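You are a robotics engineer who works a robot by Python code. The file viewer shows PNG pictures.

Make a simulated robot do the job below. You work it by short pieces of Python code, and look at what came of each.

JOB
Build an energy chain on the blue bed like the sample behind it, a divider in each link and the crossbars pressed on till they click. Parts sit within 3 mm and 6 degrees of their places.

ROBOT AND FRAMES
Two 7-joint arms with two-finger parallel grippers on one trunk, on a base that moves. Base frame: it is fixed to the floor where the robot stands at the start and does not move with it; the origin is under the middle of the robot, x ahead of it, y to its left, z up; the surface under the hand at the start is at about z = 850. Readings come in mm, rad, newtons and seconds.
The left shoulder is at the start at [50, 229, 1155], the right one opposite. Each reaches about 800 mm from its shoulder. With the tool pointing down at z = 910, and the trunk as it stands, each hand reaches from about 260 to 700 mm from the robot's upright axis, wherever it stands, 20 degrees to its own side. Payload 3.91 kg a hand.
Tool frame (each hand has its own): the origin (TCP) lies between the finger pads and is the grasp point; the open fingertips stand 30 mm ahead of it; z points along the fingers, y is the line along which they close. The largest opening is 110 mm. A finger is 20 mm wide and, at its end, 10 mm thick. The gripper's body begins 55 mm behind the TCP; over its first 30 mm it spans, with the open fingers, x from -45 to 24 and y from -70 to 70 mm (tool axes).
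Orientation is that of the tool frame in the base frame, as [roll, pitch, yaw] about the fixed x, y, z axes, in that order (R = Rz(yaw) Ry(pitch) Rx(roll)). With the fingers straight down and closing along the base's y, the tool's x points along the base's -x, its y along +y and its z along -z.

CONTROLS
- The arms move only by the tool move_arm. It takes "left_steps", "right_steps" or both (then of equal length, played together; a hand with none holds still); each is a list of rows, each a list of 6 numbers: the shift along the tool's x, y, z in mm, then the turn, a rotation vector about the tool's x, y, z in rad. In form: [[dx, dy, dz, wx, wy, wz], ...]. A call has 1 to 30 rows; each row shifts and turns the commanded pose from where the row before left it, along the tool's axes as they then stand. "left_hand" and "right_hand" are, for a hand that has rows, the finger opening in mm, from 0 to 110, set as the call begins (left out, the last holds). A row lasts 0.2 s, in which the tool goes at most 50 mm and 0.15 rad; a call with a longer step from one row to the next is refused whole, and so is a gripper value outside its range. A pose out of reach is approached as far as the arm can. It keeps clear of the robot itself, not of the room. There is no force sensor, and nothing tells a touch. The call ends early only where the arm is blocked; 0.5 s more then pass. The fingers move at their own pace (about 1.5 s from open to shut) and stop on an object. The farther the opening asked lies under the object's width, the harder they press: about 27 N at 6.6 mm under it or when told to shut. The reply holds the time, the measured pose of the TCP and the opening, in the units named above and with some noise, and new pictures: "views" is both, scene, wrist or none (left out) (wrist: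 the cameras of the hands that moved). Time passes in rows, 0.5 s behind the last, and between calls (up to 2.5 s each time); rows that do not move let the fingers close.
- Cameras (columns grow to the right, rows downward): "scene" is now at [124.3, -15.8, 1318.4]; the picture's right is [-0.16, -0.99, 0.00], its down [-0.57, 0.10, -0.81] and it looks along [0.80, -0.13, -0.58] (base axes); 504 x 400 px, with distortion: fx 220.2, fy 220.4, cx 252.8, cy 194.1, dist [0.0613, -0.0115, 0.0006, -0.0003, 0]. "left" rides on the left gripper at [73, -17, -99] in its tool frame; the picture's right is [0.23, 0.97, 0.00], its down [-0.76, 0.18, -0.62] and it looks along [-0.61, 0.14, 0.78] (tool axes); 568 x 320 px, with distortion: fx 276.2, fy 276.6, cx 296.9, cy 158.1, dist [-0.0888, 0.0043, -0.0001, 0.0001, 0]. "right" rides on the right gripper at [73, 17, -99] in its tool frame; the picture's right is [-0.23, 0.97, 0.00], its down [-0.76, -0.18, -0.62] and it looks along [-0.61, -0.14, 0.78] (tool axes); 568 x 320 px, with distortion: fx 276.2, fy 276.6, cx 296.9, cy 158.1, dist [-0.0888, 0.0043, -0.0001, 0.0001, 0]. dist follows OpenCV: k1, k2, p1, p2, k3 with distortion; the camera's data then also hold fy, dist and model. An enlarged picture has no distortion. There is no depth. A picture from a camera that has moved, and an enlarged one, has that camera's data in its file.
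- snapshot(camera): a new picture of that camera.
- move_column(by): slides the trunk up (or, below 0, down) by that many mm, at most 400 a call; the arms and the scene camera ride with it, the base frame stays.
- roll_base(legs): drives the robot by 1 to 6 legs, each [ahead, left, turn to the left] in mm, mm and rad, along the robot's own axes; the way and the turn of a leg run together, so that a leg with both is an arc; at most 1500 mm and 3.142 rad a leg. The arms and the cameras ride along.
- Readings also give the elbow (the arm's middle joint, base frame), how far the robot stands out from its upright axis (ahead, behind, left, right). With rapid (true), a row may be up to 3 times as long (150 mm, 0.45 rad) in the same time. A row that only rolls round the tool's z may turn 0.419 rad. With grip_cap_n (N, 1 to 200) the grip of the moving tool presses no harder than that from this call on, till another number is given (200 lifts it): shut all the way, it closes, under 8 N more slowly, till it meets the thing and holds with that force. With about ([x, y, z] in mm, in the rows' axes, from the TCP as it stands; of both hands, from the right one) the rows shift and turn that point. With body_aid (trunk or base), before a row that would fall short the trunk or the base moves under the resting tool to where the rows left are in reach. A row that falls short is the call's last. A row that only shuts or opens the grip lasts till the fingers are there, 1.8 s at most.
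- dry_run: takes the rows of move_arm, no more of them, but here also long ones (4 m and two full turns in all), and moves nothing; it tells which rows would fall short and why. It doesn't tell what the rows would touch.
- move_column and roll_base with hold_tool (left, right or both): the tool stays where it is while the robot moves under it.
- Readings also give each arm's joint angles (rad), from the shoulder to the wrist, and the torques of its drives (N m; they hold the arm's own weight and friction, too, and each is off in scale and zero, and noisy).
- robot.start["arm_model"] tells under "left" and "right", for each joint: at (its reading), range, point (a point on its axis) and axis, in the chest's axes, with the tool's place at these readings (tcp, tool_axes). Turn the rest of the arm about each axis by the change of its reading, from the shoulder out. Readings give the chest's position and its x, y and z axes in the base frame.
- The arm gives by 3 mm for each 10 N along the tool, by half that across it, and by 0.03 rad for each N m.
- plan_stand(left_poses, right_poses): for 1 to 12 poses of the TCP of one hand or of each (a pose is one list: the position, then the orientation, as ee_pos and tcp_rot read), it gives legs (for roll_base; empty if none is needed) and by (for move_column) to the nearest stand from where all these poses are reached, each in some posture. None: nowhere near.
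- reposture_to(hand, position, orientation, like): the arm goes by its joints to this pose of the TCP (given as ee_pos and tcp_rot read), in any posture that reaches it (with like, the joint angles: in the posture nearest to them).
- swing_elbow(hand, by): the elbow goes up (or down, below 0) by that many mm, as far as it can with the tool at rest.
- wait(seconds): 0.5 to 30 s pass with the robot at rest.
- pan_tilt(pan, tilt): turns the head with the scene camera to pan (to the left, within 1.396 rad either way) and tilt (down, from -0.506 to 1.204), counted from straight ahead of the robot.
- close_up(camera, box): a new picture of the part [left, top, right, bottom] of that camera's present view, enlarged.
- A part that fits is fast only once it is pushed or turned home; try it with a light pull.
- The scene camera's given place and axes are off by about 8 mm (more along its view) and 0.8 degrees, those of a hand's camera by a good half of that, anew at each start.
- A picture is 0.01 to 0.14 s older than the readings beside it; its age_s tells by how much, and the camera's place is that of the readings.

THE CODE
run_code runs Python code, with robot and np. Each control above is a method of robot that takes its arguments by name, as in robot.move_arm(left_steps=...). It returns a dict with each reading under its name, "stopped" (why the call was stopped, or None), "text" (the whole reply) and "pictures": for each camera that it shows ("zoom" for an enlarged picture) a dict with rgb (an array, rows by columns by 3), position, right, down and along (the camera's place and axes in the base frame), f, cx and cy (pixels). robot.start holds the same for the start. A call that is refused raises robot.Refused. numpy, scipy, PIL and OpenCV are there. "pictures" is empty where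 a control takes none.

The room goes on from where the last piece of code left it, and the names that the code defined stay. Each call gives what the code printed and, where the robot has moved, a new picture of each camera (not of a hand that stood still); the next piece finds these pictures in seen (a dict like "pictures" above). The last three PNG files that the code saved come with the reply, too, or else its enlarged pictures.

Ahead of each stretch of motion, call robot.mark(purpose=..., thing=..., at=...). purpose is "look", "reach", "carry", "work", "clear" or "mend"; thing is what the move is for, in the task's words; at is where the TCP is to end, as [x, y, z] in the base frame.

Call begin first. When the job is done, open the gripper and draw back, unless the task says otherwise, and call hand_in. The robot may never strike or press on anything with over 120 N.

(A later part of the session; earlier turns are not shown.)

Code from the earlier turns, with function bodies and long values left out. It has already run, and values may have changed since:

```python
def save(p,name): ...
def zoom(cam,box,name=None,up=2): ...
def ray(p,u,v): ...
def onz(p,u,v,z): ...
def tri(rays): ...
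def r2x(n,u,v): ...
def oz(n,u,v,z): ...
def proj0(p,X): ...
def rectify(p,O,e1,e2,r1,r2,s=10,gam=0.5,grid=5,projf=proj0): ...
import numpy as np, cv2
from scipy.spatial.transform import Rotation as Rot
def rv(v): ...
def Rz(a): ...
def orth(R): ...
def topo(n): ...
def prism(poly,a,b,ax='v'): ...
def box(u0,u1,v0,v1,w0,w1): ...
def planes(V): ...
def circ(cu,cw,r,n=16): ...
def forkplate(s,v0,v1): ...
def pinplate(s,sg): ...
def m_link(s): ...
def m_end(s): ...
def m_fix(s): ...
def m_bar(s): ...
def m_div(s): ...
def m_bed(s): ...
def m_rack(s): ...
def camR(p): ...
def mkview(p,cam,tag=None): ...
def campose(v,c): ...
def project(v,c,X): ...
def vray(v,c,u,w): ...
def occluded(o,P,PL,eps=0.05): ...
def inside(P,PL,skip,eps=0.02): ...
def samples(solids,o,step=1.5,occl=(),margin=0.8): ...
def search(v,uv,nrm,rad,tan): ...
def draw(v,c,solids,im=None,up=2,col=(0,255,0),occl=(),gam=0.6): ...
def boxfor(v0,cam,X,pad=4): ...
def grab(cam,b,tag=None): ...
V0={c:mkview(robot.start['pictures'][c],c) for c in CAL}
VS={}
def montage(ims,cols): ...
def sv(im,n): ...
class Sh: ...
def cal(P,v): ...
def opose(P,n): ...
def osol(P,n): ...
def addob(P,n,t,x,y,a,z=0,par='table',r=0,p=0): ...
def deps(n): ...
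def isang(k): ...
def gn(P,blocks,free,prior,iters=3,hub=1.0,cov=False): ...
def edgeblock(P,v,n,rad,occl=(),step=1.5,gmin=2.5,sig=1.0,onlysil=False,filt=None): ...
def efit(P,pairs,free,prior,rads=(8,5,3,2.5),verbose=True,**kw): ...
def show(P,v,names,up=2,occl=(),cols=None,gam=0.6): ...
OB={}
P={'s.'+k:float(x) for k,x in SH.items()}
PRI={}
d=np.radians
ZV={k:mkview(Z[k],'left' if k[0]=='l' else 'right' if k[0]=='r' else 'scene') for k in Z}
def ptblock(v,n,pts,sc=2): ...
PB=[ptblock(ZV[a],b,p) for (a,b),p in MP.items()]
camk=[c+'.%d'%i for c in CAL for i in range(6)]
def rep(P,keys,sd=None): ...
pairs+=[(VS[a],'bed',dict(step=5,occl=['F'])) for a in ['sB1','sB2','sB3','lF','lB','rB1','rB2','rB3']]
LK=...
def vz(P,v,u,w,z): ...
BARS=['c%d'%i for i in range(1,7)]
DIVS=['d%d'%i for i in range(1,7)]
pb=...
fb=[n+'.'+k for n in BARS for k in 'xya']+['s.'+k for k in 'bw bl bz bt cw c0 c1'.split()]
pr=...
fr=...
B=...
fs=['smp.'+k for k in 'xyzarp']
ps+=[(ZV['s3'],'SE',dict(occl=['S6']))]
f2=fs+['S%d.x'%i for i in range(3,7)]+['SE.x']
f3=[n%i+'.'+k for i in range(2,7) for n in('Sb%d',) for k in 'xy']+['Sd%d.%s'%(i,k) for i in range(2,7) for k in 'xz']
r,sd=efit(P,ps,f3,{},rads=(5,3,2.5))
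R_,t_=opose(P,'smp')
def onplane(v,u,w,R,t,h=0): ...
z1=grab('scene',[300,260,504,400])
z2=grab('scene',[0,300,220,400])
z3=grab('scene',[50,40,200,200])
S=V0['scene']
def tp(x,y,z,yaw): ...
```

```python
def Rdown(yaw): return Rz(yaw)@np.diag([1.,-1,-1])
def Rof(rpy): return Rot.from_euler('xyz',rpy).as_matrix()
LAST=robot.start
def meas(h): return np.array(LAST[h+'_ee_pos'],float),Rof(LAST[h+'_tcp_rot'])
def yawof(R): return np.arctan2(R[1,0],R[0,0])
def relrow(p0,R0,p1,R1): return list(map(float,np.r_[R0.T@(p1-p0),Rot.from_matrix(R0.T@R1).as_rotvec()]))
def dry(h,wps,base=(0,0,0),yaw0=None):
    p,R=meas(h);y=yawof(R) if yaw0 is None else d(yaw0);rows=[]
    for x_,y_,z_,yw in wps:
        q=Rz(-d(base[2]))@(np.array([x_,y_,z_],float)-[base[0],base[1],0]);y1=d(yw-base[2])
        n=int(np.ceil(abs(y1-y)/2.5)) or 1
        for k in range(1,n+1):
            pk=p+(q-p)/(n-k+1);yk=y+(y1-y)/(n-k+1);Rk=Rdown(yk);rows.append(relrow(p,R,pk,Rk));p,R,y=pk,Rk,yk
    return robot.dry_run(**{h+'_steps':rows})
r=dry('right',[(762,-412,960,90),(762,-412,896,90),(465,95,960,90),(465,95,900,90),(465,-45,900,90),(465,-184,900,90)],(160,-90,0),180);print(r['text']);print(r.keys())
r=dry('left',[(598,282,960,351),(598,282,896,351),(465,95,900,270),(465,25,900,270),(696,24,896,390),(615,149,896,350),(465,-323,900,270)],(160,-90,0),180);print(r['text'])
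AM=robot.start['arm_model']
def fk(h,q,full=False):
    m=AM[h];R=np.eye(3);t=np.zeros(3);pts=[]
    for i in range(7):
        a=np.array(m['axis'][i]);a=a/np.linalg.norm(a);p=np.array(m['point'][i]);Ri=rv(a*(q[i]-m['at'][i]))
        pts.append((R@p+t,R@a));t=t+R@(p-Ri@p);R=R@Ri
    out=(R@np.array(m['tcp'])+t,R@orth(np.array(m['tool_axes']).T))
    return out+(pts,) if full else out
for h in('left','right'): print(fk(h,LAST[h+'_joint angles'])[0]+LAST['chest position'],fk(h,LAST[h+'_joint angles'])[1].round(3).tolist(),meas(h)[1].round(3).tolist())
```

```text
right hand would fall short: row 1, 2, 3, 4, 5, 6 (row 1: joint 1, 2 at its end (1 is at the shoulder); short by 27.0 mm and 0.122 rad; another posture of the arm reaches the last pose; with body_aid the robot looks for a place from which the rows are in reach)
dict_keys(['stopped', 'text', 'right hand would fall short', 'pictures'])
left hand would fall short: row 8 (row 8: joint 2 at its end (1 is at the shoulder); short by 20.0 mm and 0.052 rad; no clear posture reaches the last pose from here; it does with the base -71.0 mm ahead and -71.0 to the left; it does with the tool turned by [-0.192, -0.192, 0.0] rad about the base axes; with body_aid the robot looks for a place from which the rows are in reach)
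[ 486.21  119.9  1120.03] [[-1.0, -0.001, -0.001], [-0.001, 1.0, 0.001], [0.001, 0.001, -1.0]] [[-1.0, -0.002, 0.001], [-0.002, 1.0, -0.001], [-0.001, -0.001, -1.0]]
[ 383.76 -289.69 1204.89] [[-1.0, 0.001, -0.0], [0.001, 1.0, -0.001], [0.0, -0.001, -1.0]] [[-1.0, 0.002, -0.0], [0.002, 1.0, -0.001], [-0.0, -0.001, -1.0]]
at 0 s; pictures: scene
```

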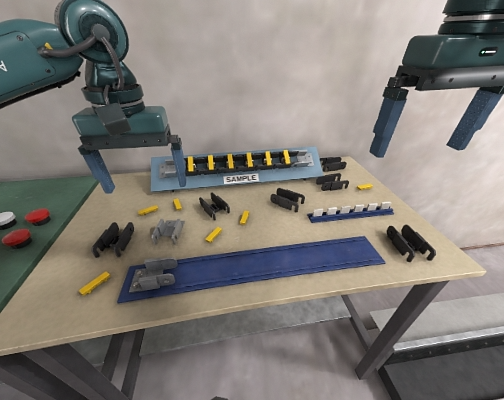

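```python
def ik(h,p,R,q0,elb=None,iters=60):
    q=np.array(q0,float);rg=np.array(AM[h]['range'])
    for it in range(iters):
        pp,RR,pts=fk(h,q,True)
        e=np.r_[p-pp,200*Rot.from_matrix(R@RR.T).as_rotvec()]
        J=np.array([np.r_[np.cross(a,pp-c),200*a] for c,a in pts]).T
        if elb is not None:
            E=pts[3][0];Je=np.array([np.cross(a,E-c)[2] if i<3 else 0 for i,(c,a) in enumerate(pts)])
            J=np.vstack([J,0.05*Je]);e=np.r_[e,0.05*(elb-E[2])]
        dq=np.linalg.solve(J.T@J+4*np.eye(7),J.T@e);dq*=min(1,0.3/(np.abs(dq).max()+1e-9));q+=dq
        if np.abs(dq).max()<1e-4: break
    pp,RR,pts=fk(h,q,True)
    return q,np.linalg.norm(p-pp),pts[3][0]
QN={'left':[1.5,0.6,-1.2,1.3,-1.3,1.5,0],'right':[1.5,0.6,1.2,1.3,1.3,1.5,0]}
for s3 in(1,-1):
  for s5 in (1,-1):
    q,e,E=ik('right',np.array([450,-229,-255.]),Rdown(0),[1.5,0.6,1.2*s3,1.3,1.3*s5,1.5,0],elb=-20);print(s3,s5,q,round(e,1),E)
q,e,E=ik('left',np.array([450,229,-255.]),Rdown(0),QN['left'],elb=-20);print(q,e,E)
```

```text
1 1 [ 1.49 -0.89  1.67  1.82  1.66  1.43 -0.94] 0.0 [259.69  -0.66 -20.  ]
1 -1 [ 1.49 -0.89  1.67  1.82 -4.62  1.43 -0.94] 0.0 [259.69  -0.66 -20.  ]
-1 1 [ 1.48  0.89 -1.67  1.82 -1.66  1.43  0.94] 0.0 [ 259.68 -457.35  -20.  ]
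-1 -1 [ 1.48  0.89 -1.67  1.82 -1.66  1.43  0.94] 0.0 [ 259.68 -457.35  -20.  ]
[ 1.48  0.89 -1.67  1.82 -1.66  1.43  0.94] 2.4336832702689602e-06 [259.63 457.39 -20.  ]
at 0 s; pictures: none, as the robot has not moved
```

```python
def swivel(h,x,y,z,yaw,base,cz=1154):
    p=Rz(-d(base[2]))@(np.array([x,y,z],float)-[base[0],base[1],cz]);R=Rdown(d(yaw-base[2]))
    sg=1 if h=='left' else -1
    S=np.array([50,229.*sg,0]);W=p+[0,0,190];D=np.linalg.norm(W-S)
    if D>606: return D,None
    rg=np.array(AM[h]['range']);out=[];q=np.array([1.48,0.89,-1.67,1.82,-1.66,1.43,0.])
    for e in(-20,-70,-120,30):
        q1,er,E=ik(h,p,R,q,elb=e,iters=25);q1[6]=(q1[6]+np.pi)%(2*np.pi)-np.pi
        if er<1: out.append((np.minimum(q1-rg[:,0],rg[:,1]-q1)[:6].min(),q1,E))
    return D,max(out,key=lambda t:t[0]) if out else None
def table(base,L,cz=1154):
    for h,n,x,y,z,yaw in L:
        D,o=swivel(h,x,y,z,yaw,base,cz)
        print(h[0],n,int(D),'-' if o is None else 'm%.2f q%s E%s'%(o[0],o[1].round(2).tolist(),o[2].round(0).tolist()))
LL=[('left','L1',598,282,896,-9),('left','L2',696,24,896,30),('left','E',615,149,896,-10),('left','c3',733,142,885,18),('left','s1',465,95,900,-90),('left','s3',465,-45,900,-90),('left','s5',465,-184,900,-90),('left','s7',465,-323,900,-90),
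('right','L3',689,-219,896,48),('right','L4',762,-412,896,94),('right','L6',460,-476,896,-4),('right','c6',726,-523,885,7),('right','E',615,149,896,169),('right','s1',465,95,915,90),('right','s2',465,25,915,90),('right','s3',465,-45,900,90),('right','s5',465,-184,900,90),('right','s7',465,-323,900,90)]
for b in[(160,-90,0),(150,-120,10)]:
    print(b);table(b,LL)
for b in[(150,-300,60),(200,-250,30),(180,-240,40),(160,-260,45)]:
    print(b);table(b,[('right','L5',896,-477,896,90),('right','L5',896,-477,896,-90)])
```

```text
(160, -90, 0)
l L1 419 m0.59 q[1.42, 1.21, -1.6, 1.76, -1.66, 1.42, 0.4] E[176.0, 512.0, -20.0]
l L2 504 m0.60 q[1.51, 0.42, -1.7, 1.33, -1.59, 1.41, 1.44] E[340.0, 337.0, -20.0]
l E 410 m0.59 q[1.48, 0.9, -1.67, 1.8, -1.66, 1.42, 0.73] E[257.0, 460.0, -20.0]
l c3 528 m0.64 q[1.51, 0.58, -1.73, 1.18, -1.55, 1.37, 0.92] E[319.0, 382.0, -20.0]
l s1 266 m0.14 q[1.77, 0.92, -2.05, 2.37, -1.72, 1.26, -0.13] E[250.0, 465.0, 30.0]
l s3 320 m0.35 q[1.7, 0.39, -1.92, 2.17, -1.64, 1.26, 0.2] E[343.0, 328.0, 30.0]
l s5 416 m0.38 q[1.34, -0.02, -1.59, 1.77, -1.8, 1.61, 0.22] E[352.0, 203.0, -70.0]
l s7 531 m-0.08 q[1.3, -0.48, -1.55, 1.16, -1.85, 1.61, 0.07] E[306.0, 68.0, -70.0]
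r L3 494 m0.60 q[1.51, 0.47, -1.69, 1.39, -1.6, 1.41, 0.08] E[334.0, -353.0, -20.0]
r L4 563 m0.60 q[1.5, 0.62, -1.7, 0.92, -1.51, 1.41, -1.33] E[314.0, -392.0, -20.0]
r L6 302 m0.28 q[0.25, 1.69, -0.57, 2.24, -1.68, 1.25, 0.7] E[60.0, -538.0, 30.0]
r c6 560 m0.64 q[1.49, 0.84, -1.73, 0.95, -1.49, 1.37, -0.01] E[271.0, -446.0, -20.0]
r E 622 -
r s1 488 m0.09 q[1.32, -0.31, -1.52, 1.42, -1.82, 1.66, 0.15] E[330.0, -114.0, -70.0]
r s2 431 m0.31 q[1.34, -0.09, -1.54, 1.71, -1.79, 1.66, 0.21] E[349.0, -182.0, -70.0]
r s3 379 m0.52 q[1.52, 0.12, -1.73, 1.93, -1.68, 1.43, 0.25] E[359.0, -247.0, -20.0]
r s5 295 m0.25 q[1.3, 0.63, -1.55, 2.26, -1.83, 1.61, 0.06] E[303.0, -395.0, -70.0]
r s7 262 m0.13 q[0.68, 1.06, -0.85, 2.38, -1.92, 1.78, -0.44] E[163.0, -492.0, -120.0]
(150, -120, 10)
l L1 474 m0.59 q[1.48, 0.92, -1.65, 1.5, -1.61, 1.41, 0.25] E[252.0, 464.0, -20.0]
l L2 548 m0.57 q[1.52, 0.17, -1.72, 1.05, -1.54, 1.41, 1.23] E[358.0, 262.0, -20.0]
l E 461 m0.59 q[1.5, 0.66, -1.68, 1.56, -1.62, 1.41, 0.55] E[306.0, 404.0, -20.0]
l c3 579 m0.64 q[1.52, 0.25, -1.81, 0.78, -1.43, 1.36, 0.66] E[355.0, 286.0, -20.0]
l s1 312 m0.31 q[1.73, 0.78, -1.99, 2.2, -1.66, 1.26, -0.34] E[281.0, 435.0, 30.0]
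l s3 350 m0.46 q[1.69, 0.3, -1.9, 2.05, -1.6, 1.25, -0.01] E[350.0, 304.0, 30.0]
l s5 431 m0.30 q[1.34, -0.1, -1.59, 1.7, -1.8, 1.61, 0.06] E[348.0, 179.0, -70.0]
l s7 537 m-0.17 q[1.29, -0.57, -1.57, 1.13, -1.85, 1.61, -0.06] E[291.0, 46.0, -70.0]
r L3 470 m0.59 q[1.5, 0.66, -1.68, 1.52, -1.62, 1.41, 0.2] E[306.0, -403.0, -20.0]
r L4 532 m0.60 q[1.48, 0.88, -1.66, 1.16, -1.56, 1.41, -1.19] E[262.0, -455.0, -20.0]
r L6 269 m0.15 q[1.13, 1.85, -1.49, 2.36, -1.73, 1.25, 0.78] E[-10.0, -532.0, 30.0]
r c6 527 m0.64 q[1.45, 1.12, -1.66, 1.19, -1.55, 1.37, 0.13] E[202.0, -499.0, -20.0]
r E 618 -
r s1 489 m0.18 q[1.33, -0.22, -1.5, 1.41, -1.82, 1.66, 0.21] E[340.0, -143.0, -70.0]
r s2 429 m0.41 q[1.51, 0.0, -1.67, 1.72, -1.64, 1.48, 0.32] E[359.0, -210.0, -20.0]
r s3 374 m0.56 q[1.52, 0.22, -1.73, 1.95, -1.69, 1.43, 0.35] E[356.0, -276.0, -20.0]
r s5 280 m0.19 q[1.05, 0.69, -1.3, 2.32, -1.91, 1.78, 0.14] E[271.0, -412.0, -120.0]
r s7 235 m0.03 q[0.42, 1.15, -0.61, 2.48, -1.93, 1.78, -0.31] E[121.0, -507.0, -120.0]
(150, -300, 60)
r L5 537 m0.79 q[0.92, 1.78, -1.4, 1.12, -1.24, 1.22, -1.23] E[16.0, -536.0, 30.0]
r L5 537 m0.79 q[0.92, 1.78, -1.4, 1.12, -1.24, 1.22, 1.91] E[16.0, -536.0, 30.0]
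(200, -250, 30)
r L5 545 m0.60 q[1.44, 1.14, -1.61, 1.07, -1.54, 1.41, -1.12] E[195.0, -503.0, -20.0]
r L5 545 m0.60 q[1.44, 1.14, -1.61, 1.07, -1.54, 1.41, 2.02] E[195.0, -503.0, -20.0]
(180, -240, 40)
r L5 542 m0.60 q[1.25, 1.4, -1.41, 1.09, -1.55, 1.41, -1.19] E[121.0, -531.0, -20.0]
r L5 542 m0.60 q[1.25, 1.4, -1.41, 1.09, -1.55, 1.41, 1.95] E[121.0, -531.0, -20.0]
(160, -260, 45)
r L5 550 m0.60 q[1.13, 1.44, -1.29, 1.03, -1.54, 1.41, -1.21] E[105.0, -534.0, -20.0]
r L5 550 m0.60 q[1.13, 1.44, -1.3, 1.03, -1.54, 1.41, 1.93] E[105.0, -534.0, -20.0]
at 0 s; pictures: none, as the robot has not moved
```

```python
robot.mark(purpose='look',thing='floor and table legs before driving up to the table',at=[384,-290,1206])
LAST=robot.pan_tilt(pan=-0.166,tilt=1.2)
print(LAST['text'])
S1=mkview(LAST['pictures']['scene'],'scene')
sv(cv2.resize((255*(S1['rgb']/255.)**0.6).astype(np.uint8),None,fx=2,fy=2,interpolation=cv2.INTER_CUBIC),'a')
```

```text
time: 1.4
left_ee_pos: [485.8, 119.6, 1121.4]
left_tcp_rot: [-3.141, 0.001, -3.14]
left_opening: 109.9
left_joint angles: [1.785, 0.487, -1.381, 1.489, -1.398, 1.873, -2.094]
left_joint torques: [14.99, -0.03, 6.93, -0.61, 0.01, 0.19, 0.06]
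left_elbow: [326.5, 356.1, 1219.1]
right_ee_pos: [383.7, -290.5, 1206.1]
right_tcp_rot: [-3.141, 0.0, 3.14]
right_opening: 109.9
right_joint angles: [-0.283, 2.334, 0.651, 1.777, -0.808, 1.63, -2.548]
right_joint torques: [7.46, 5.07, 4.35, -3.41, 0.01, 0.04, 0.01]
right_elbow: [127.2, -445.1, 1362.9]
trunk travel left (down, up): [-375.0, 128.0]
robot x, y, heading: [0.0, 0.7, -0.003]
stands out: [533.0, 295.0, 424.0, 520.0]
chest position: [0.5, 0.2, 1153.9]
chest axes: [[1.0, 0.0, 0.0], [0.0, 1.0, 0.0], [0.0, 0.0, 1.0]]
head pan, tilt: [-0.166, 1.199]
at 1 s; pictures: scene, a.png
```

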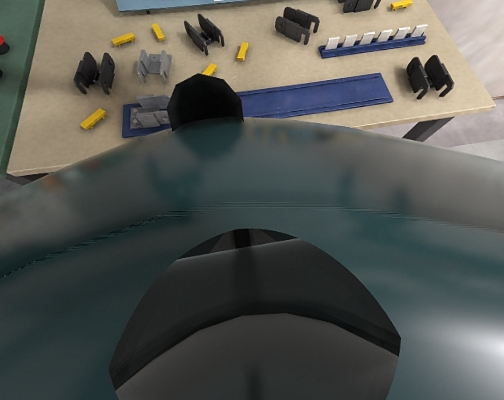

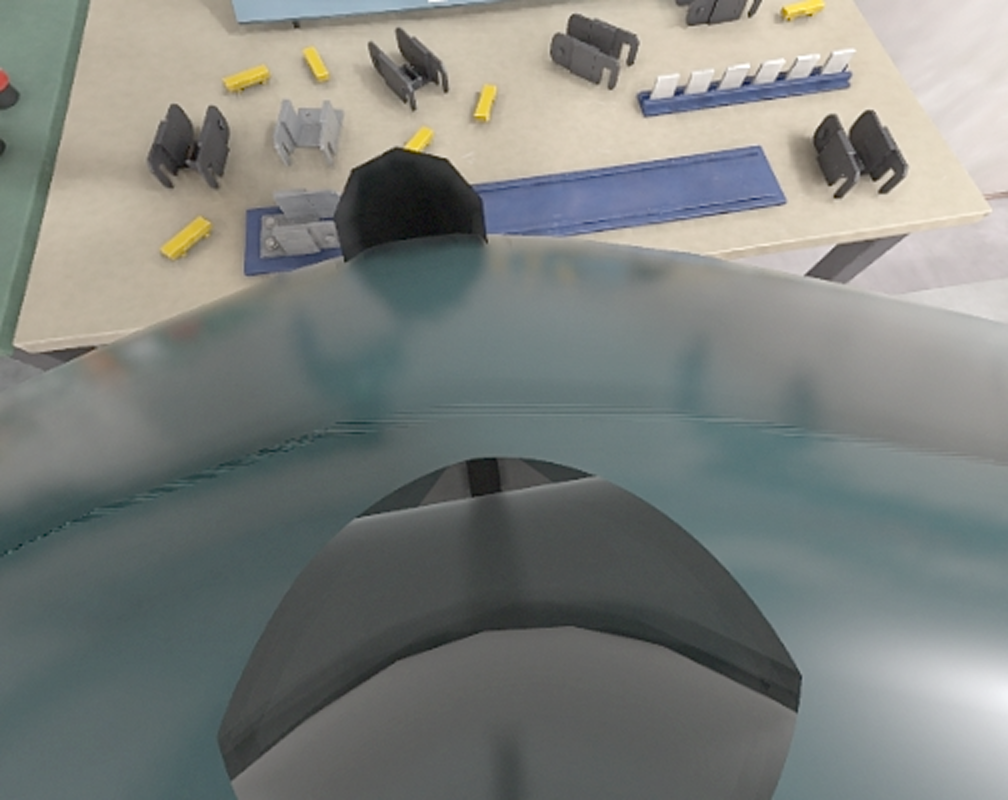

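```python
print(S1['o'],tri([vray(S1,cal(P,S1),205,75),vray(V0['scene'],cal(P,S1),218,397)]))
for x in(700,740,770,800,830,860,900,950):
    r=robot.plan_stand(left_poses=[tp(x,150,1000,0)],right_poses=[tp(x,-310,1000,0)]);print(x,r['text'].replace('\n',' '))
for pz in [tp(896,-477,896,90),tp(860,-477,896,90),tp(830,-477,896,90),tp(762,-412,896,94),tp(726,-523,885,7)]:
    print(pz[:3],robot.plan_stand(right_poses=[pz])['text'].replace('\n',' '))
```

```text
[  88.3   -9.8 1271.9] (array([ 150.43,    0.02, 1220.14]), [np.float64(1.5736563044983183), np.float64(1.5736563044983165)])
700 legs: [[225.0, 0.0, 0.0]] by: 0.0
740 legs: [[225.0, 0.0, 0.0]] by: 0.0
770 legs: [[225.0, -75.0, 0.0]] by: 0.0
800 legs: [[225.0, -75.0, 0.0]] by: 0.0
830 legs: [[225.0, -75.0, 0.0]] by: 0.0
860 legs: None by: None
900 legs: None by: None
950 legs: None by: None
[896.0, -477.0, 896.0] legs: [[150.0, -300.0, 0.0], [0.0, 0.0, 1.047]] by: 0.0
[860.0, -477.0, 896.0] legs: [[150.0, -300.0, 0.0], [0.0, 0.0, 1.047]] by: 0.0
[830.0, -477.0, 896.0] legs: [[150.0, -300.0, 0.0], [0.0, 0.0, 1.047]] by: 0.0
[762.0, -412.0, 896.0] legs: [[225.0, -150.0, 0.0]] by: 0.0
[726.0, -523.0, 885.0] legs: [[225.0, -150.0, 0.0]] by: 0.0
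at 1 s; pictures: scene
```

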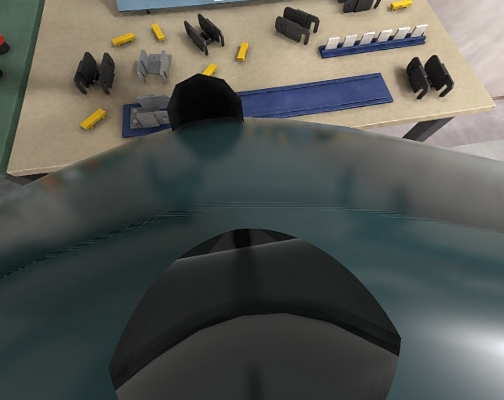

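```python
def tile(v0,names,pad=5):
    X=np.vstack([np.vstack(osol(P,n)) for n in names]) if isinstance(names[0],str) else np.array(names)
    o,Rc=campose(v0,cal(P,v0));X=X[(X-o)@Rc[:,2]>20]
    if len(X)==0: return None
    uv=project(v0,cal(P,v0),X);h,w=v0['rgb'].shape[:2]
    lo=np.maximum(uv.min(0)-pad,0);hi=np.minimum(uv.max(0)+pad,[w,h])
    if (hi-lo).min()<8: return None
    v=grab(v0['cam'],[lo[0],lo[1],hi[0],hi[1]]);v['shot']=v0.get('shot');return v
ALLP=list(pairs)
for n in['L1','L2','L3','L6','E']:
    ALLP.append((tile(S1,[n]),n))
FT={}
FT['l0']=grab('left',[140,70,215,150]);FT['l1']=grab('left',[392,120,470,190]);FT['r0']=grab('right',[160,118,228,180]);FT['r1']=grab('right',[398,68,475,140])
robot.mark(purpose='look',thing='the blue bed and the parts',at=[384,-290,1206])
LAST=robot.pan_tilt(pan=-0.1,tilt=0.64)
S2=mkview(LAST['pictures']['scene'],'scene')
sv(montage([(255*(FT[k]['rgb']/255.)**0.55).astype(np.uint8) for k in FT],2),'a')
```

```text
at 3 s; pictures: scene, a.png
```

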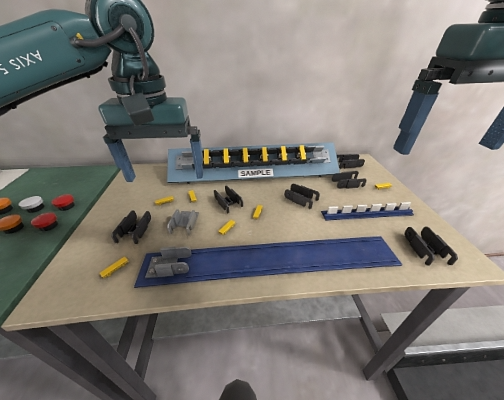

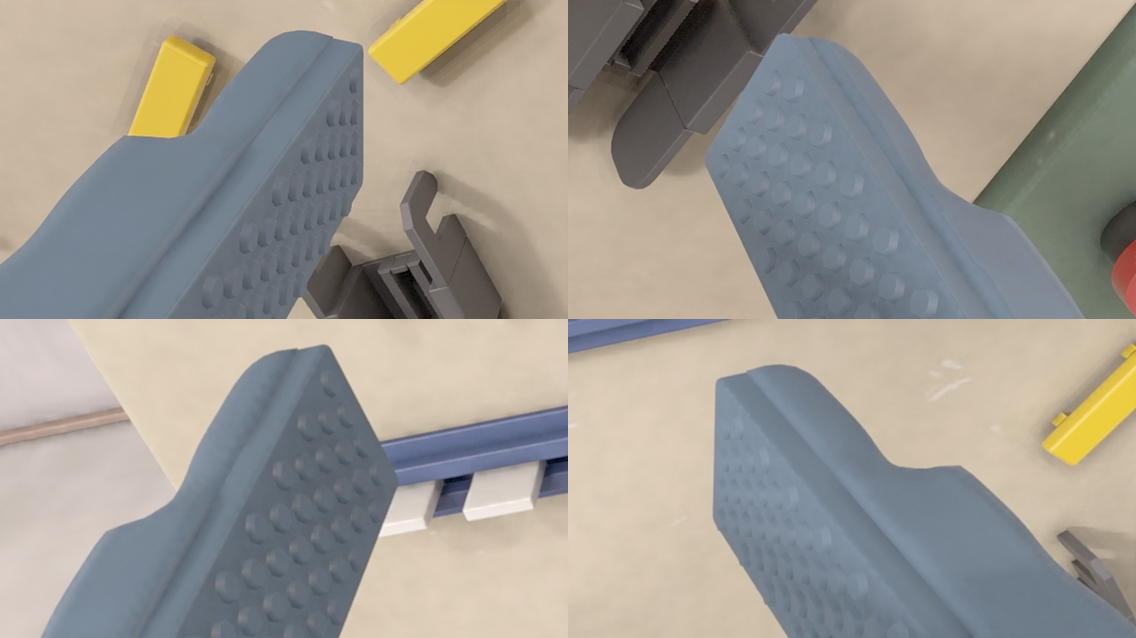

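```python
for n in['L1','L2','L3','L6','E','F','L4']:
    ALLP.append((tile(S2,[n]),n))
# nominal mounts (tool <- given camera)
MNT={}
Rl=meas('left')[1].T@V0['left']['R'];Rr=meas('right')[1].T@V0['right']['R']
Fm=np.diag([1.,-1,1]);Fc=np.diag([-1.,1,1]);Rm=orth(Rl+Fm@Rr@Fc)
MNT['left']=(Rm,np.array([73.4,-17.1,-98.8]));MNT['right']=(Fm@Rm@Fc,np.array([73.4,17.1,-98.8]))
def toolof(v):
    Rm,tm=MNT[v['cam']];R=v['R']@Rm.T;return R,v['o']-R@tm
P.update({'s.pw':10.,'s.pz':30.,'s.py':0.3});PRI.update({'s.pw':(10,0.7),'s.pz':(29.8,0.4),'s.py':(0.4,0.4)})
def fingerblock(v,sg,pts,op=110):
    R,t=toolof(v);q=np.array(pts,float)
    def fn(P):
        X=np.array([[P['s.pw'],sg*(op/2+P['s.py']),P['s.pz']],[-P['s.pw'],sg*(op/2+P['s.py']),P['s.pz']]])@R.T+t
        return (project(v,np.array([P[v['cam']+'.%d'%i] for i in range(6)]),X)-q).ravel()/1.5
    return fn,{'s',v['cam']}
FB=[fingerblock(FT['l0'],-1,[(363,44),(364,184)]),fingerblock(FT['l1'],1,[(212,32),(136,158)]),fingerblock(FT['r0'],-1,[(328,25),(399,166)]),fingerblock(FT['r1'],1,[(147,60),(144,202)])]
print([b[0](P).round(1) for b in FB])
def efit(P,pairs,free,prior,rads=(8,5,3,2.5),verbose=True,extra=(),**kw):
    for rad in rads:
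        bl=[edgeblock(P,p[0],p[1],rad,**{**kw,**(p[2] if len(p)>2 else {})}) for p in pairs if p[0] is not None];bl=[b for b in bl if b]+list(extra)
        r,sd=gn(P,bl,free,prior,iters=2,hub=max(0.7,rad/3))
    if verbose: print('n',len(r),'med|r| %.2f'%np.median(np.abs(r)),'inl %.2f'%np.mean(np.abs(r)<1))
    return r,sd
def addshot(name,sp=0.4,sa=0.001):
    for i in range(6): P[name+'.%d'%i]=0.;PRI[name+'.%d'%i]=(0,sp if i<3 else sa)
    return [name+'.%d'%i for i in range(6)]
SHK=addshot('l0')+addshot('r0')
for v in list(VS.values())+list(ZV.values())+list(V0.values()):
    if v['cam']!='scene': v['shot']=v['cam'][0]+'0'
objk=[n+'.'+k for n in ['L1','L2','L3','L4','L5','L6','E','bed'] for k in 'xya']
free=camk+SHK+['zt','s.pw','s.pz','s.py']+objk+['s.'+k for k in LK]
def big(fn): return (lambda P:fn(P))
r,sd=gn(P,PB+FB,camk+['zt','s.pw','s.pz','s.py']+objk+['s.'+k for k in 'a vo vi H pc ph ge b0 b1 bv bh r0 r1 ri ro'.split()],PRI,0 or 1,hub=100) if False else (None,None)
Pq=dict(P)
def efit2(P,pairs,free,prior,extra,rads,**kw):
    # extra blocks are kept at full weight by repeating them unrobustified
    ex=[((lambda P,f=f:np.repeat(f(P),64)/8),pre) for f,pre in extra]
    return efit(P,pairs,free,prior,rads=rads,extra=ex,**kw)
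r,sd=efit2(P,ALLP,free,PRI,FB,(6,4,3,3),sig=1.5)
rep(P,camk+SHK+['zt','s.pw','s.pz','s.py','s.vo','s.H','s.pc']+objk,sd);print([b[0](P).round(1) for b in FB])
```

```text
[array([-4.8, -3.2, -5.2, -2.9]), array([-25.7,  -7.2, -24.6,  -5.5]), array([-15.2,  -0.4, -13.2,  -1.3]), array([-29.7,   4.4, -27.4,   4.7])]
n 18763 med|r| 0.19 inl 0.97
scene.0=-5.23(0.24), scene.1=0.27(0.06), scene.2=4.21(0.12), scene.3=-0.0073(0.0002), scene.4=0.0016(0.0001), scene.5=0.0013(0.0000), left.0=-5.71(0.18), left.1=-3.21(0.25), left.2=8.39(0.42), left.3=-0.0102(0.0012), left.4=0.0007(0.0010), left.5=-0.0016(0.0008), right.0=-3.28(0.19), right.1=1.10(0.24), right.2=-2.39(0.42), right.3=-0.0015(0.0011), right.4=-0.0012(0.0010), right.5=0.0007(0.0008), l0.0=-0.14(0.25), l0.1=0.58(0.30), l0.2=-0.18(0.32), l0.3=-0.0010(0.0009), l0.4=0.0001(0.0009), l0.5=-0.0001(0.0008), r0.0=0.52(0.31), r0.1=-0.14(0.29), r0.2=0.29(0.31), r0.3=-0.0001(0.0009), r0.4=0.0006(0.0009), r0.5=-0.0004(0.0008), zt=850.55(0.59), s.pw=9.70(0.08), s.pz=29.48(0.35), s.py=0.50(0.21), s.vo=27.81(0.03), s.H=35.27(0.05), s.pc=34.99(0.08), L1.x=601.34(0.62), L1.y=279.99(0.42), L1.a=-0.1635(0.0005), L2.x=699.10(0.73), L2.y=21.31(0.25), L2.a=0.5187(0.0005), L3.x=691.73(0.72), L3.y=-223.03(0.31), L3.a=0.8302(0.0005), L4.x=764.51(0.80), L4.y=-415.94(0.47), L4.a=1.6313(0.0007), L5.x=898.87(0.95), L5.y=-481.22(0.54), L5.a=-1.5616(0.0019), L6.x=461.65(0.47), L6.y=-479.41(0.53), L6.a=-0.0646(0.0005), E.x=618.61(0.64), E.y=146.08(0.31), E.a=-0.1855(0.0006), bed.x=468.00(0.48), bed.y=162.14(0.32), bed.a=-1.5786(0.0001)
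[array([ 0.7, -0.1, -0. , -0.1]), array([-0.1, -0.8, -0.6,  0.3]), array([-1. ,  0.5, -0.1, -1.3]), array([0.3, 0.4, 0.3, 0.5])]
at 3 s; pictures: 103_zoom.png, 104_zoom.png, 105_zoom.png
```

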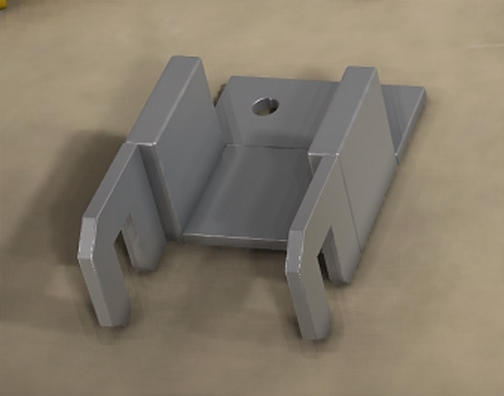

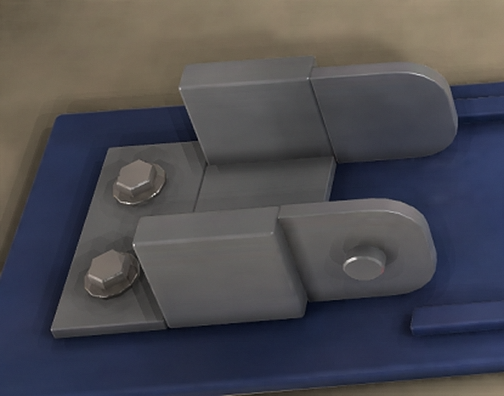

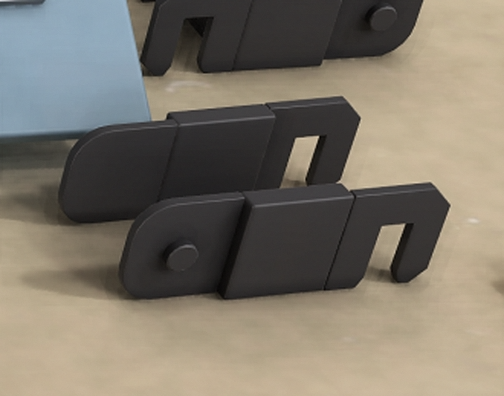

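```python
r,sd=efit(P,pb,fb,PRI,rads=(16,10,6,4,3),onlysil=True,step=1,gmin=5)
P['rack.x']+=2.5;P['rack.y']-=4
r,sd=efit(P,pr,fr,PRI,rads=(8,6,4,3));rep(P,fb+fr)
lib3=r'''
def Rt(yaw,lean=0.): return Rdown(yaw)@rv([0,lean,0])
def par5(h,near=None):
    p,R=CMD[h];yaw=np.arctan2(R[1,1],R[0,1])+np.pi/2
    near=YAW[h] if near is None else near
    yaw+=2*np.pi*np.round((near-yaw)/(2*np.pi));Q=Rdown(yaw).T@R
    return np.r_[p,yaw,np.arctan2(Q[0,2],Q[0,0])]
def dense(h,wps,rad=35):
    W=[par5(h)]+[np.r_[np.array(w,float),[0]*(5-len(w))] for w in wps];pts=[W[0]]
    for i in range(1,len(W)):
        if i<len(W)-1:
            l0=np.linalg.norm((W[i]-W[i-1])[:3])+1e-6;l1=np.linalg.norm((W[i+1]-W[i])[:3])+1e-6
            a=W[i]+(W[i-1]-W[i])*min(0.5,rad/l0);b=W[i]+(W[i+1]-W[i])*min(0.5,rad/l1)
            pts+=list(np.linspace(pts[-1],a,30)[1:])
            pts+=[(1-t)**2*a+2*t*(1-t)*W[i]+t*t*b for t in np.linspace(0,1,20)[1:]]
        else: pts+=list(np.linspace(pts[-1],W[i],30)[1:])
    return np.array(pts)
def cost(D,v,w):
    dD=np.diff(D,axis=0);return np.r_[0,np.cumsum(np.maximum(np.linalg.norm(dD[:,:3],axis=1)/v,np.linalg.norm(dD[:,3:],axis=1)/w)+1e-9)]
def profile(n):
    k=np.arange(n)+0.5;w=np.minimum(1,np.minimum((k+0.5)/2.,(n-k+0.2)/2.6));return np.cumsum(w)/w.sum(),w.sum()/w.max()
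def plan(paths,v=44,w=0.14,rad=35,Rend=None):
    D={h:dense(h,p,rad) for h,p in paths.items()};C={h:cost(D[h],v,w) for h in D};S=max(c[-1] for c in C.values())
    n=1
    while profile(n)[1]<S: n+=1
    fr=profile(n)[0];rows={};end={}
    for h in D:
        p,R=CMD[h];e0=Rot.from_matrix(Rt(*D[h][0,3:]).T@R).as_rotvec();rows[h]=[]
        e1=np.zeros(3) if not Rend or h not in Rend else Rot.from_matrix(Rt(*D[h][-1,3:]).T@Rend[h]).as_rotvec()
        for f in fr:
            q=np.array([np.interp(f*C[h][-1],C[h],D[h][:,j]) for j in range(5)]);R1=Rt(*q[3:])@rv(e0*(1-f)+e1*f)
            rows[h].append(relrow(p,R,q[:3],R1));p,R=q[:3],R1
        end[h]=(p,R,q[3])
    return rows,end
def report(r,hs):
    for h in hs:
        p,R=meas(h);pc,Rc=CMD[h]
        print(h,'t=%.1f'%r['time'],'pos',p,'meas-cmd',(p-pc).round(1),'rot',Rot.from_matrix(R@Rc.T).as_rotvec().round(4).tolist(),'open',r[h+'_opening'],'q',np.round(r[h+'_joint angles'],2).tolist(),'chest z',r['chest position'][2])
    if r['stopped']: print('STOPPED',r['stopped'])
def send(rows,hands=None,quiet=False,**kw):
    global LAST
    n=len(next(iter(rows.values())));parts=int(np.ceil(n/30));cut=np.linspace(0,n,parts+1).round().astype(int)
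    for i in range(parts):
        a={h+'_steps':rows[h][cut[i]:cut[i+1]] for h in rows}
        if hands and i==0: a.update({h+'_hand':float(x) for h,x in hands.items()})
        r=LAST=robot.move_arm(**a,**kw);LOG.append({k:x for k,x in r.items() if k!='pictures'})
        for h in rows:
            p,R=CMD[h]
            for row in rows[h][cut[i]:cut[i+1]]: p=p+R@np.array(row[:3]);R=R@rv(row[3:]);CMD[h]=(p,R);YAW[h]=par5(h)[3]
        extra=[l for l in r['text'].split('\n') if 'short' in l or 'block' in l]
        if r['stopped'] or extra:
            report(r,rows);print(extra)
            for h in rows: CMD[h]=meas(h)
            raise RuntimeError('stopped: %s'%r['stopped'])
    if not quiet: report(r,rows)
    return r
def check(rows):
    a={}
    for h in rows:
        R_=rows[h];k=int(np.ceil(len(R_)/30))
        if k>1:
            m=[]
            for i in range(0,len(R_),k):
                p=np.zeros(3);R=np.eye(3)
                for row in R_[i:i+k]: p=p+R@np.array(row[:3]);R=R@rv(row[3:])
                m.append(relrow(np.zeros(3),np.eye(3),p,R))
            R_=m
        a[h+'_steps']=R_
    t=robot.dry_run(**a)['text'];bad='would fall short: row' in t
    return (not bad),t
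def go(paths,hands=None,v=44,w=0.14,rad=35,Rend=None,dry=False,**kw):
    rows,end=plan(paths,v,w,rad,Rend);ok,t=check(rows)
    if dry or not ok:
        print('rows',len(next(iter(rows.values()))),t)
        if not dry: raise RuntimeError('dry run fails')
        return
    return send(rows,hands,**kw)
def nudge(h,dp,drot=(0,0,0),n=1,about=None,hand=None,**kw):
    "base-frame shift and turn of the commanded pose, in n rows"
    p0,R0=CMD[h];p,R=p0,R0;rows=[];c=p0 if about is None else np.array(about)
    for k in range(1,n+1):
        Q=rv(np.array(drot,float)*k/n);p1=c+Q@(p0-c)+np.array(dp,float)*k/n;R1=Q@R0;rows.append(relrow(p,R,p1,R1));p,R=p1,R1
    return send({h:rows},{h:hand} if hand is not None else None,**kw)
def grip(h,op,**kw): return send({h:[[0.]*6]},{h:op},**kw)
def snap(cam,name=None,sp=0.4,sa=0.001):
    v=mkview(robot.snapshot(camera=cam)['pictures'][cam],cam)
    if name: addshot(name,sp,sa);v['shot']=name
    return v
def shk(name): return [name+'.%d'%i for i in range(6)]
'''
open('mlib.py','w').write(lib3);exec(lib3)
LOG=[];CMD={h:meas(h) for h in('left','right')};YAW={'left':np.pi,'right':np.pi}
GZ=42.
R_,t_=opose(P,'L1');tgt=[t_[0],t_[1],t_[2]+GZ+50,P['L1.a']+2*np.pi]
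go({'left':[tgt]},dry=True)
robot.mark(purpose='reach',thing='first chain link',at=[float(t_[0]),float(t_[1]),float(t_[2]+GZ)])
r=go({'left':[tgt]},{'left':80})
print(r['text'])
sv(np.zeros((8,8,3),np.uint8),'a')
```

```text
n 1720 med|r| 0.29 inl 0.95
n 2162 med|r| 0.19 inl 0.97
c1.x=476.44, c1.y=286.32, c1.a=0.7987, c2.x=721.16, c2.y=225.95, c2.a=0.3921, c3.x=735.99, c3.y=138.94, c3.a=-1.2584, c4.x=578.38, c4.y=24.44, c4.a=0.8656, c5.x=634.79, c5.y=-70.61, c5.a=1.1847, c6.x=728.68, c6.y=-527.20, c6.a=0.1189, s.bw=7.86, s.bl=27.81, s.bz=5.64, s.bt=6.07, s.cw=6.85, s.c0=17.38, s.c1=17.48, rack.x=604.05, rack.y=-403.23, rack.a=-1.5780, d1.x=-110.00, d1.y=-0.32, d2.x=-65.88, d2.y=-0.28, d3.x=-22.00, d3.y=-0.31, d4.x=21.96, d4.y=-0.34, d5.x=65.89, d5.y=-0.33, d6.x=109.79, d6.y=-0.36, s.q0=134.60, s.q1=134.72, s.qv=19.83, s.qb=2.78, s.qi=3.66, s.qo=11.91, s.qh=10.90, s.dw=13.78, s.dt=2.80, s.dh=31.19
rows 23 every row is in reach
left t=7.7 pos [601.5 279.9 941.4] meas-cmd [ 0.2 -0.1 -1.1] rot [-0.0022, 0.0024, 0.0015] open 79.9 q [1.56, 0.58, -1.64, 1.0, -1.54, 1.51, 0.25] chest z 1155.9
time: 7.7
left_ee_pos: [601.5, 279.9, 941.4]
left_tcp_rot: [3.139, 0.002, -0.162]
left_opening: 79.9
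left_joint angles: [1.56, 0.581, -1.639, 0.997, -1.536, 1.506, 0.251]
left_joint torques: [16.44, -0.32, 5.59, -0.04, -0.08, 0.1, -0.05]
left_elbow: [321.0, 381.4, 1150.8]
right_ee_pos: [383.7, -290.5, 1206.1]
right_tcp_rot: [-3.141, 0.0, 3.14]
right_opening: 109.9
right_joint angles: [-0.283, 2.332, 0.651, 1.778, -0.808, 1.628, -2.548]
right_joint torques: [7.19, 5.54, 4.22, -3.75, 0.02, 0.08, 0.03]
right_elbow: [127.2, -445.1, 1362.9]
left joints allow a turn about the tool's z of: [3.142, -2.618]
trunk travel left (down, up): [-375.0, 128.0]
robot x, y, heading: [0.0, 0.7, -0.003]
stands out: [703.0, 295.0, 443.0, 520.0]
chest position: [-1.1, -0.5, 1155.9]
chest axes: [[1.0, 0.0, 0.0], [0.0, 1.0, 0.0], [0.0, 0.0, 1.0]]
head pan, tilt: [-0.098, 0.641]
at 8 s; pictures: scene, left, a.png
```

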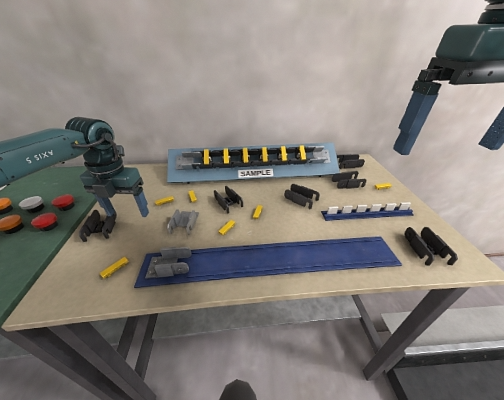

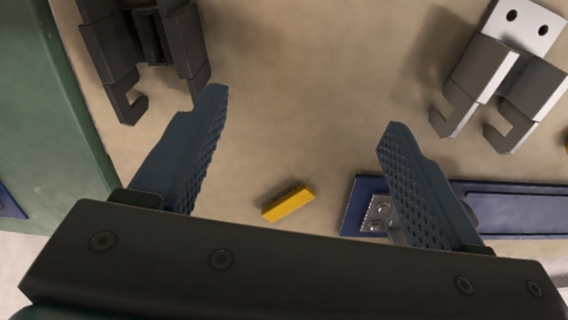

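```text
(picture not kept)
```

```python
P.update({'s.cw':7.3,'s.c0':14.05,'s.c1':19.08})
S3=snap('scene');Lv=snap('left','l1')
print(vz(P,S3,96,226,P['zt']+17),vz(P,Lv,148,35,P['zt']+10))
OB['L1old']=dict(OB['L1'])
for k in 'xyzarp': P['L1old.'+k]=P['L1.'+k]
ALLP=[(p[0],'L1old')+tuple(p[2:]) if p[1]=='L1' else p for p in ALLP]
c=vz(P,Lv,148,35,P['zt']+10);P['L1.x'],P['L1.y']=c[0],c[1]
t1=grab('scene',[70,200,130,250]);t2=tile(Lv,['L1'],15)
sv(montage([show(P,t1,['L1'],up=1),show(P,t2,['L1'],up=1)],2),'a')
sv(show(P,S3,['L2','L3','L4','L5','L6','E','F']+BARS+DIVS,up=2),'b')
```

```text
[614.2  381.12 867.55] [623.61 378.27 860.55]
at 8 s; pictures: a.png, b.png
```

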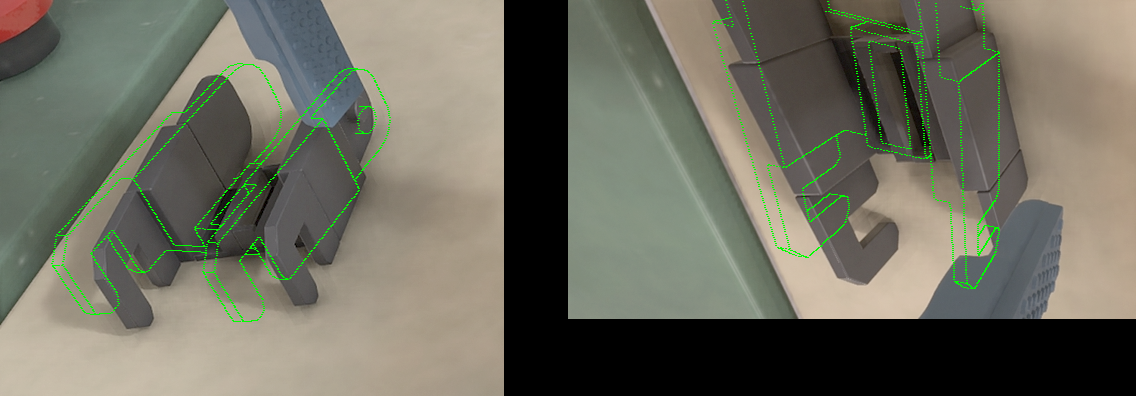

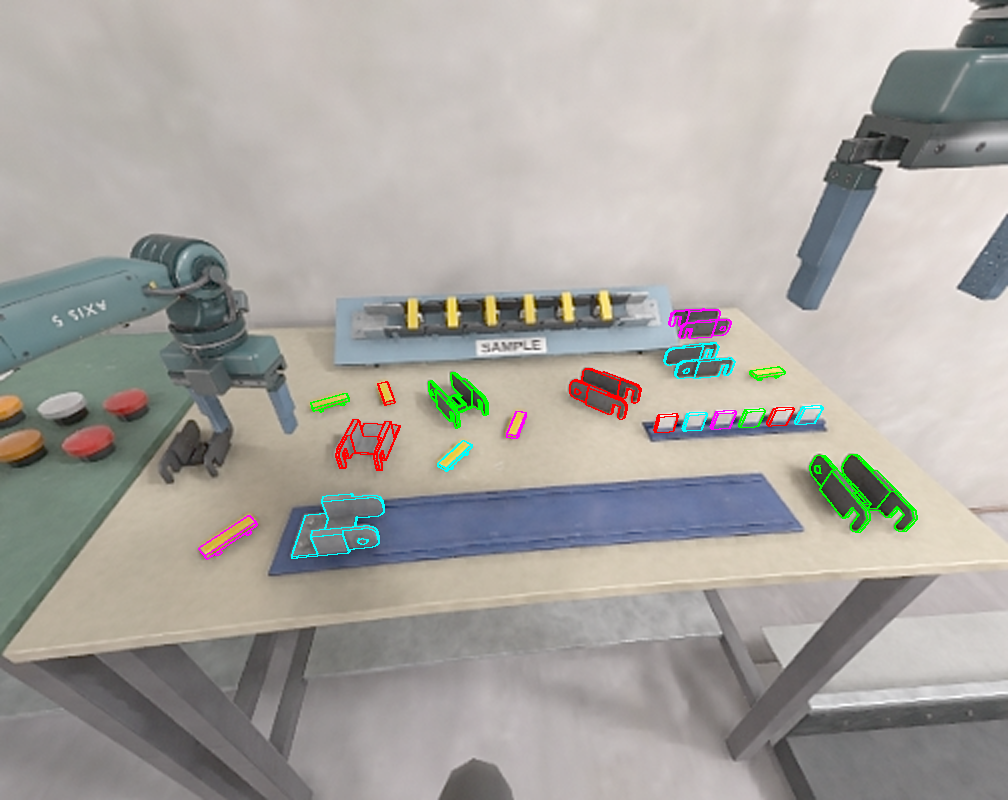

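```python
B=[ptblock(t1,'L1',{'-a,vi,H':(160,184),'-a,vo,H':(134,183),'a,vi,H':(188,123),'-a,-vi,H':(277,176),'-a,-vo,H':(303,176)},1),ptblock(t2,'L1',{'-a,vo,H':(161,65),'-a,vi,H':(189,67),'-a,-vi,H':(356,59),'-a,-vo,H':(388,58)},1)]
r,sd=gn(P,B,['L1.x','L1.y','L1.a'],{},6,hub=100);rep(P,['L1.x','L1.y','L1.a']);print(r.round(1))
def fingers(v,op):
    R,t=toolof(v);o=[]
    for sg in(1,-1):
        o.append(box(-11,11,sg*(op/2-0.5),sg*(op/2+11),-5,31)@R.T+t);o.append(box(-12,12,sg*(op/2-0.5),sg*(op/2+18),-60,5)@R.T+t)
    o.append(box(-45,27,-75,75,-90,-53)@R.T+t)
    return o
def handsol(h):
    p,R=meas(h);op=LAST[h+'_opening'];o=[]
    for sg in(1,-1):
        o.append(box(-11.5,11.5,sg*(op/2-0.5),sg*(op/2+12),-5,32)@R.T+p);o.append(box(-12.5,12.5,sg*(op/2-0.5),sg*(op/2+19),-60,5)@R.T+p)
    o.append(box(-47,29,-78,78,-92,-53)@R.T+p);return o
HS=handsol('left')
new=[(t1,'L1',dict(occl=[HS])),(t2,'L1',dict(occl=[HS])),(tile(Lv,['E']),'E',dict(occl=[HS])),(tile(Lv,['F']),'F',dict(occl=[HS])),(tile(Lv,['c1']),'c1',dict(onlysil=True,gmin=5)),(tile(S3,['E']),'E'),(tile(S3,['F']),'F')]
ALLP+=new+[(VS['sc1'],'c1',dict(onlysil=True,gmin=5)),(VS['lc1'],'c1',dict(onlysil=True,gmin=5))]
r,sd=efit(P,new[1:5],shk('l1'),{k:(0,2 if int(k[-1])<3 else 0.003) for k in shk('l1')},rads=(10,6,4));rep(P,shk('l1'))
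SHK+=shk('l1');objk+=[n+'.'+k for n in['L1old','c1'] for k in 'xya']
free=camk+SHK+['zt','s.pw','s.pz','s.py']+objk+['s.'+k for k in LK]
r,sd=efit2(P,ALLP,free,PRI,FB,(4,3,3),sig=1.5)
rep(P,camk+SHK+['zt','s.pw','s.pz','s.py','s.vo','s.H','s.pc','L1.x','L1.y','L1.a','bed.x','bed.y','bed.a'],sd)
sv(montage([show(P,p[0],[p[1]],up=1) for p in new[:4]],2),'a')
print(toolof(Lv)[1],meas('left')[0],CMD['left'][0],Rot.from_matrix(toolof(Lv)[0]@meas('left')[1].T).as_rotvec().round(4).tolist())
```

```text
L1.x=648.37, L1.y=382.08, L1.a=0.1323
[  2.  -43.3   2.1 -38.6   4.5 -43.8   7.  -52.8   6.2 -56.4  -3.   31.1   0.3  27.  -15.   24.7 -14.8  23.5]
n 793 med|r| 0.62 inl 0.66
l1.0=0.40, l1.1=-0.65, l1.2=-1.16, l1.3=0.0006, l1.4=-0.0015, l1.5=0.0010
n 20850 med|r| 0.20 inl 0.97
scene.0=-5.22(0.21), scene.1=0.29(0.06), scene.2=4.21(0.06), scene.3=-0.0075(0.0002), scene.4=0.0017(0.0001), scene.5=0.0013(0.0000), left.0=-5.73(0.15), left.1=-3.21(0.21), left.2=8.33(0.27), left.3=-0.0092(0.0009), left.4=0.0008(0.0008), left.5=-0.0012(0.0007), right.0=-3.27(0.19), right.1=1.06(0.22), right.2=-2.43(0.32), right.3=-0.0012(0.0010), right.4=-0.0013(0.0010), right.5=0.0007(0.0008), l0.0=-0.14(0.23), l0.1=0.45(0.26), l0.2=-0.15(0.27), l0.3=-0.0017(0.0008), l0.4=0.0001(0.0008), l0.5=-0.0004(0.0007), r0.0=0.54(0.27), r0.1=-0.14(0.25), r0.2=0.35(0.30), r0.3=-0.0001(0.0009), r0.4=0.0007(0.0009), r0.5=-0.0004(0.0008), l1.0=0.39(0.26), l1.1=-0.36(0.33), l1.2=-0.20(0.28), l1.3=0.0011(0.0008), l1.4=0.0004(0.0008), l1.5=0.0004(0.0007), zt=850.48(0.28), s.pw=9.71(0.07), s.pz=29.69(0.31), s.py=0.59(0.14), s.vo=27.80(0.02), s.H=35.28(0.03), s.pc=34.97(0.06), L1.x=647.48(0.33), L1.y=381.50(0.26), L1.a=0.1322(0.0022), bed.x=467.73(0.21), bed.y=162.12(0.20), bed.a=-1.5785(0.0001)
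[601.28 279.91 942.67] [601.5 279.9 941.4] [601.34 279.99 942.55] [0.0002, 0.0011, 0.0034]
at 8 s; pictures: a.png
```

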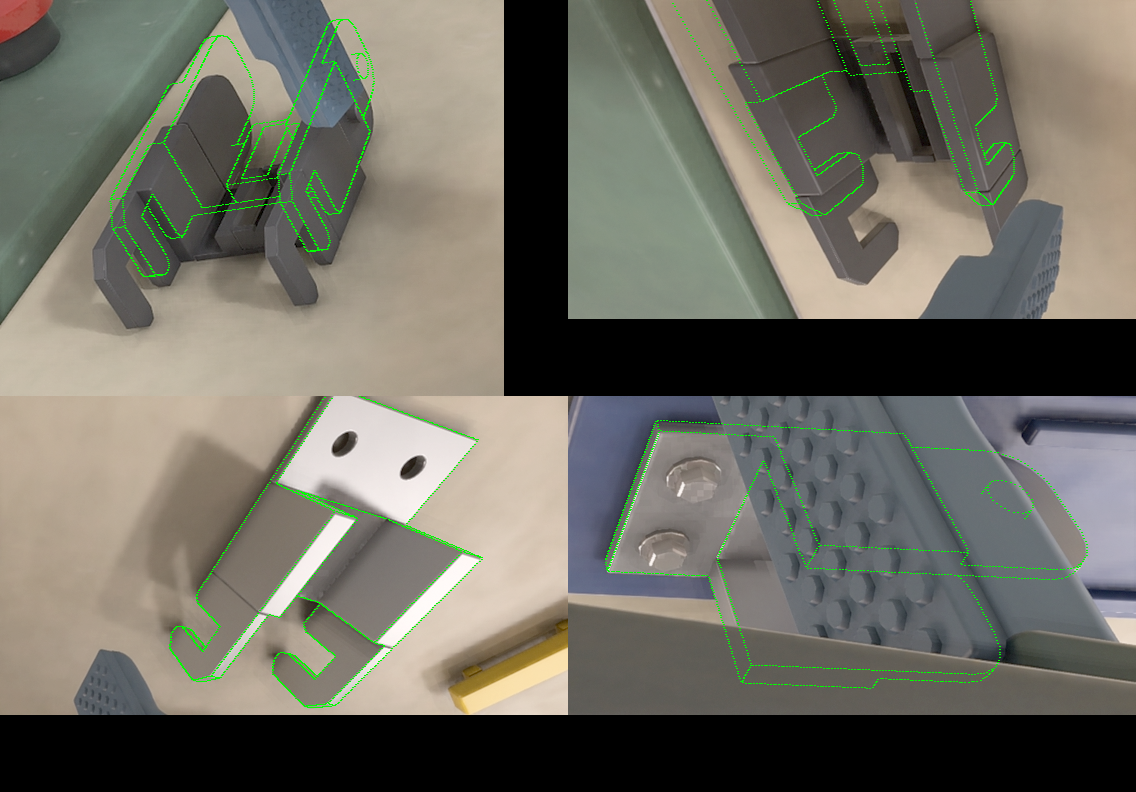

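```python
B=[ptblock(t1,'L1',{'-a,vi,H':(160,184),'-a,vo,H':(134,183),'a,vi,H':(188,123),'-a,-vi,H':(277,176),'-a,-vo,H':(303,176)},1),ptblock(t2,'L1',{'a,vo,H':(161,65),'a,vi,H':(189,67),'a,-vi,H':(356,59),'a,-vo,H':(388,58)},1)]
def k3(n): return [n+'.x',n+'.y',n+'.a']
def k6(n): return [n+'.'+k for k in 'xyzarp']
r,sd=gn(P,B,k3('L1'),{},6,hub=100);print(r.round(1))
r,sd=efit(P,new[:2],k3('L1'),{},rads=(8,5,3));rep(P,k3('L1'))
sv(montage([show(P,p[0],[p[1]],up=1) for p in new[:2]],2),'a')
R_,t_=opose(P,'L1');a=P['L1.a']+2*np.pi
go({'left':[[t_[0],t_[1],t_[2]+GZ+48,a],[t_[0],t_[1],t_[2]+GZ,a]]},dry=True)
print(vz(P,S3,118,163,P['zt']),vz(P,S3,3,328,P['zt']),vz(P,S3,30,225,P['zt']))
```

```text
[-6.6  4.9 -7.   9.2  1.3 -0.   1.  -2.6  0.7 -5.8  1.6 -2.3  6.8 -5.1 -0.5 -1.1  1.  -1. ]
n 910 med|r| 0.51 inl 0.83
L1.x=622.66, L1.y=374.05, L1.a=0.0993
rows 5 every row is in reach
[1008.53  473.02  850.48] [372.87 439.81 850.48] [657.34 575.85 850.48]
at 8 s; pictures: scene, a.png
```

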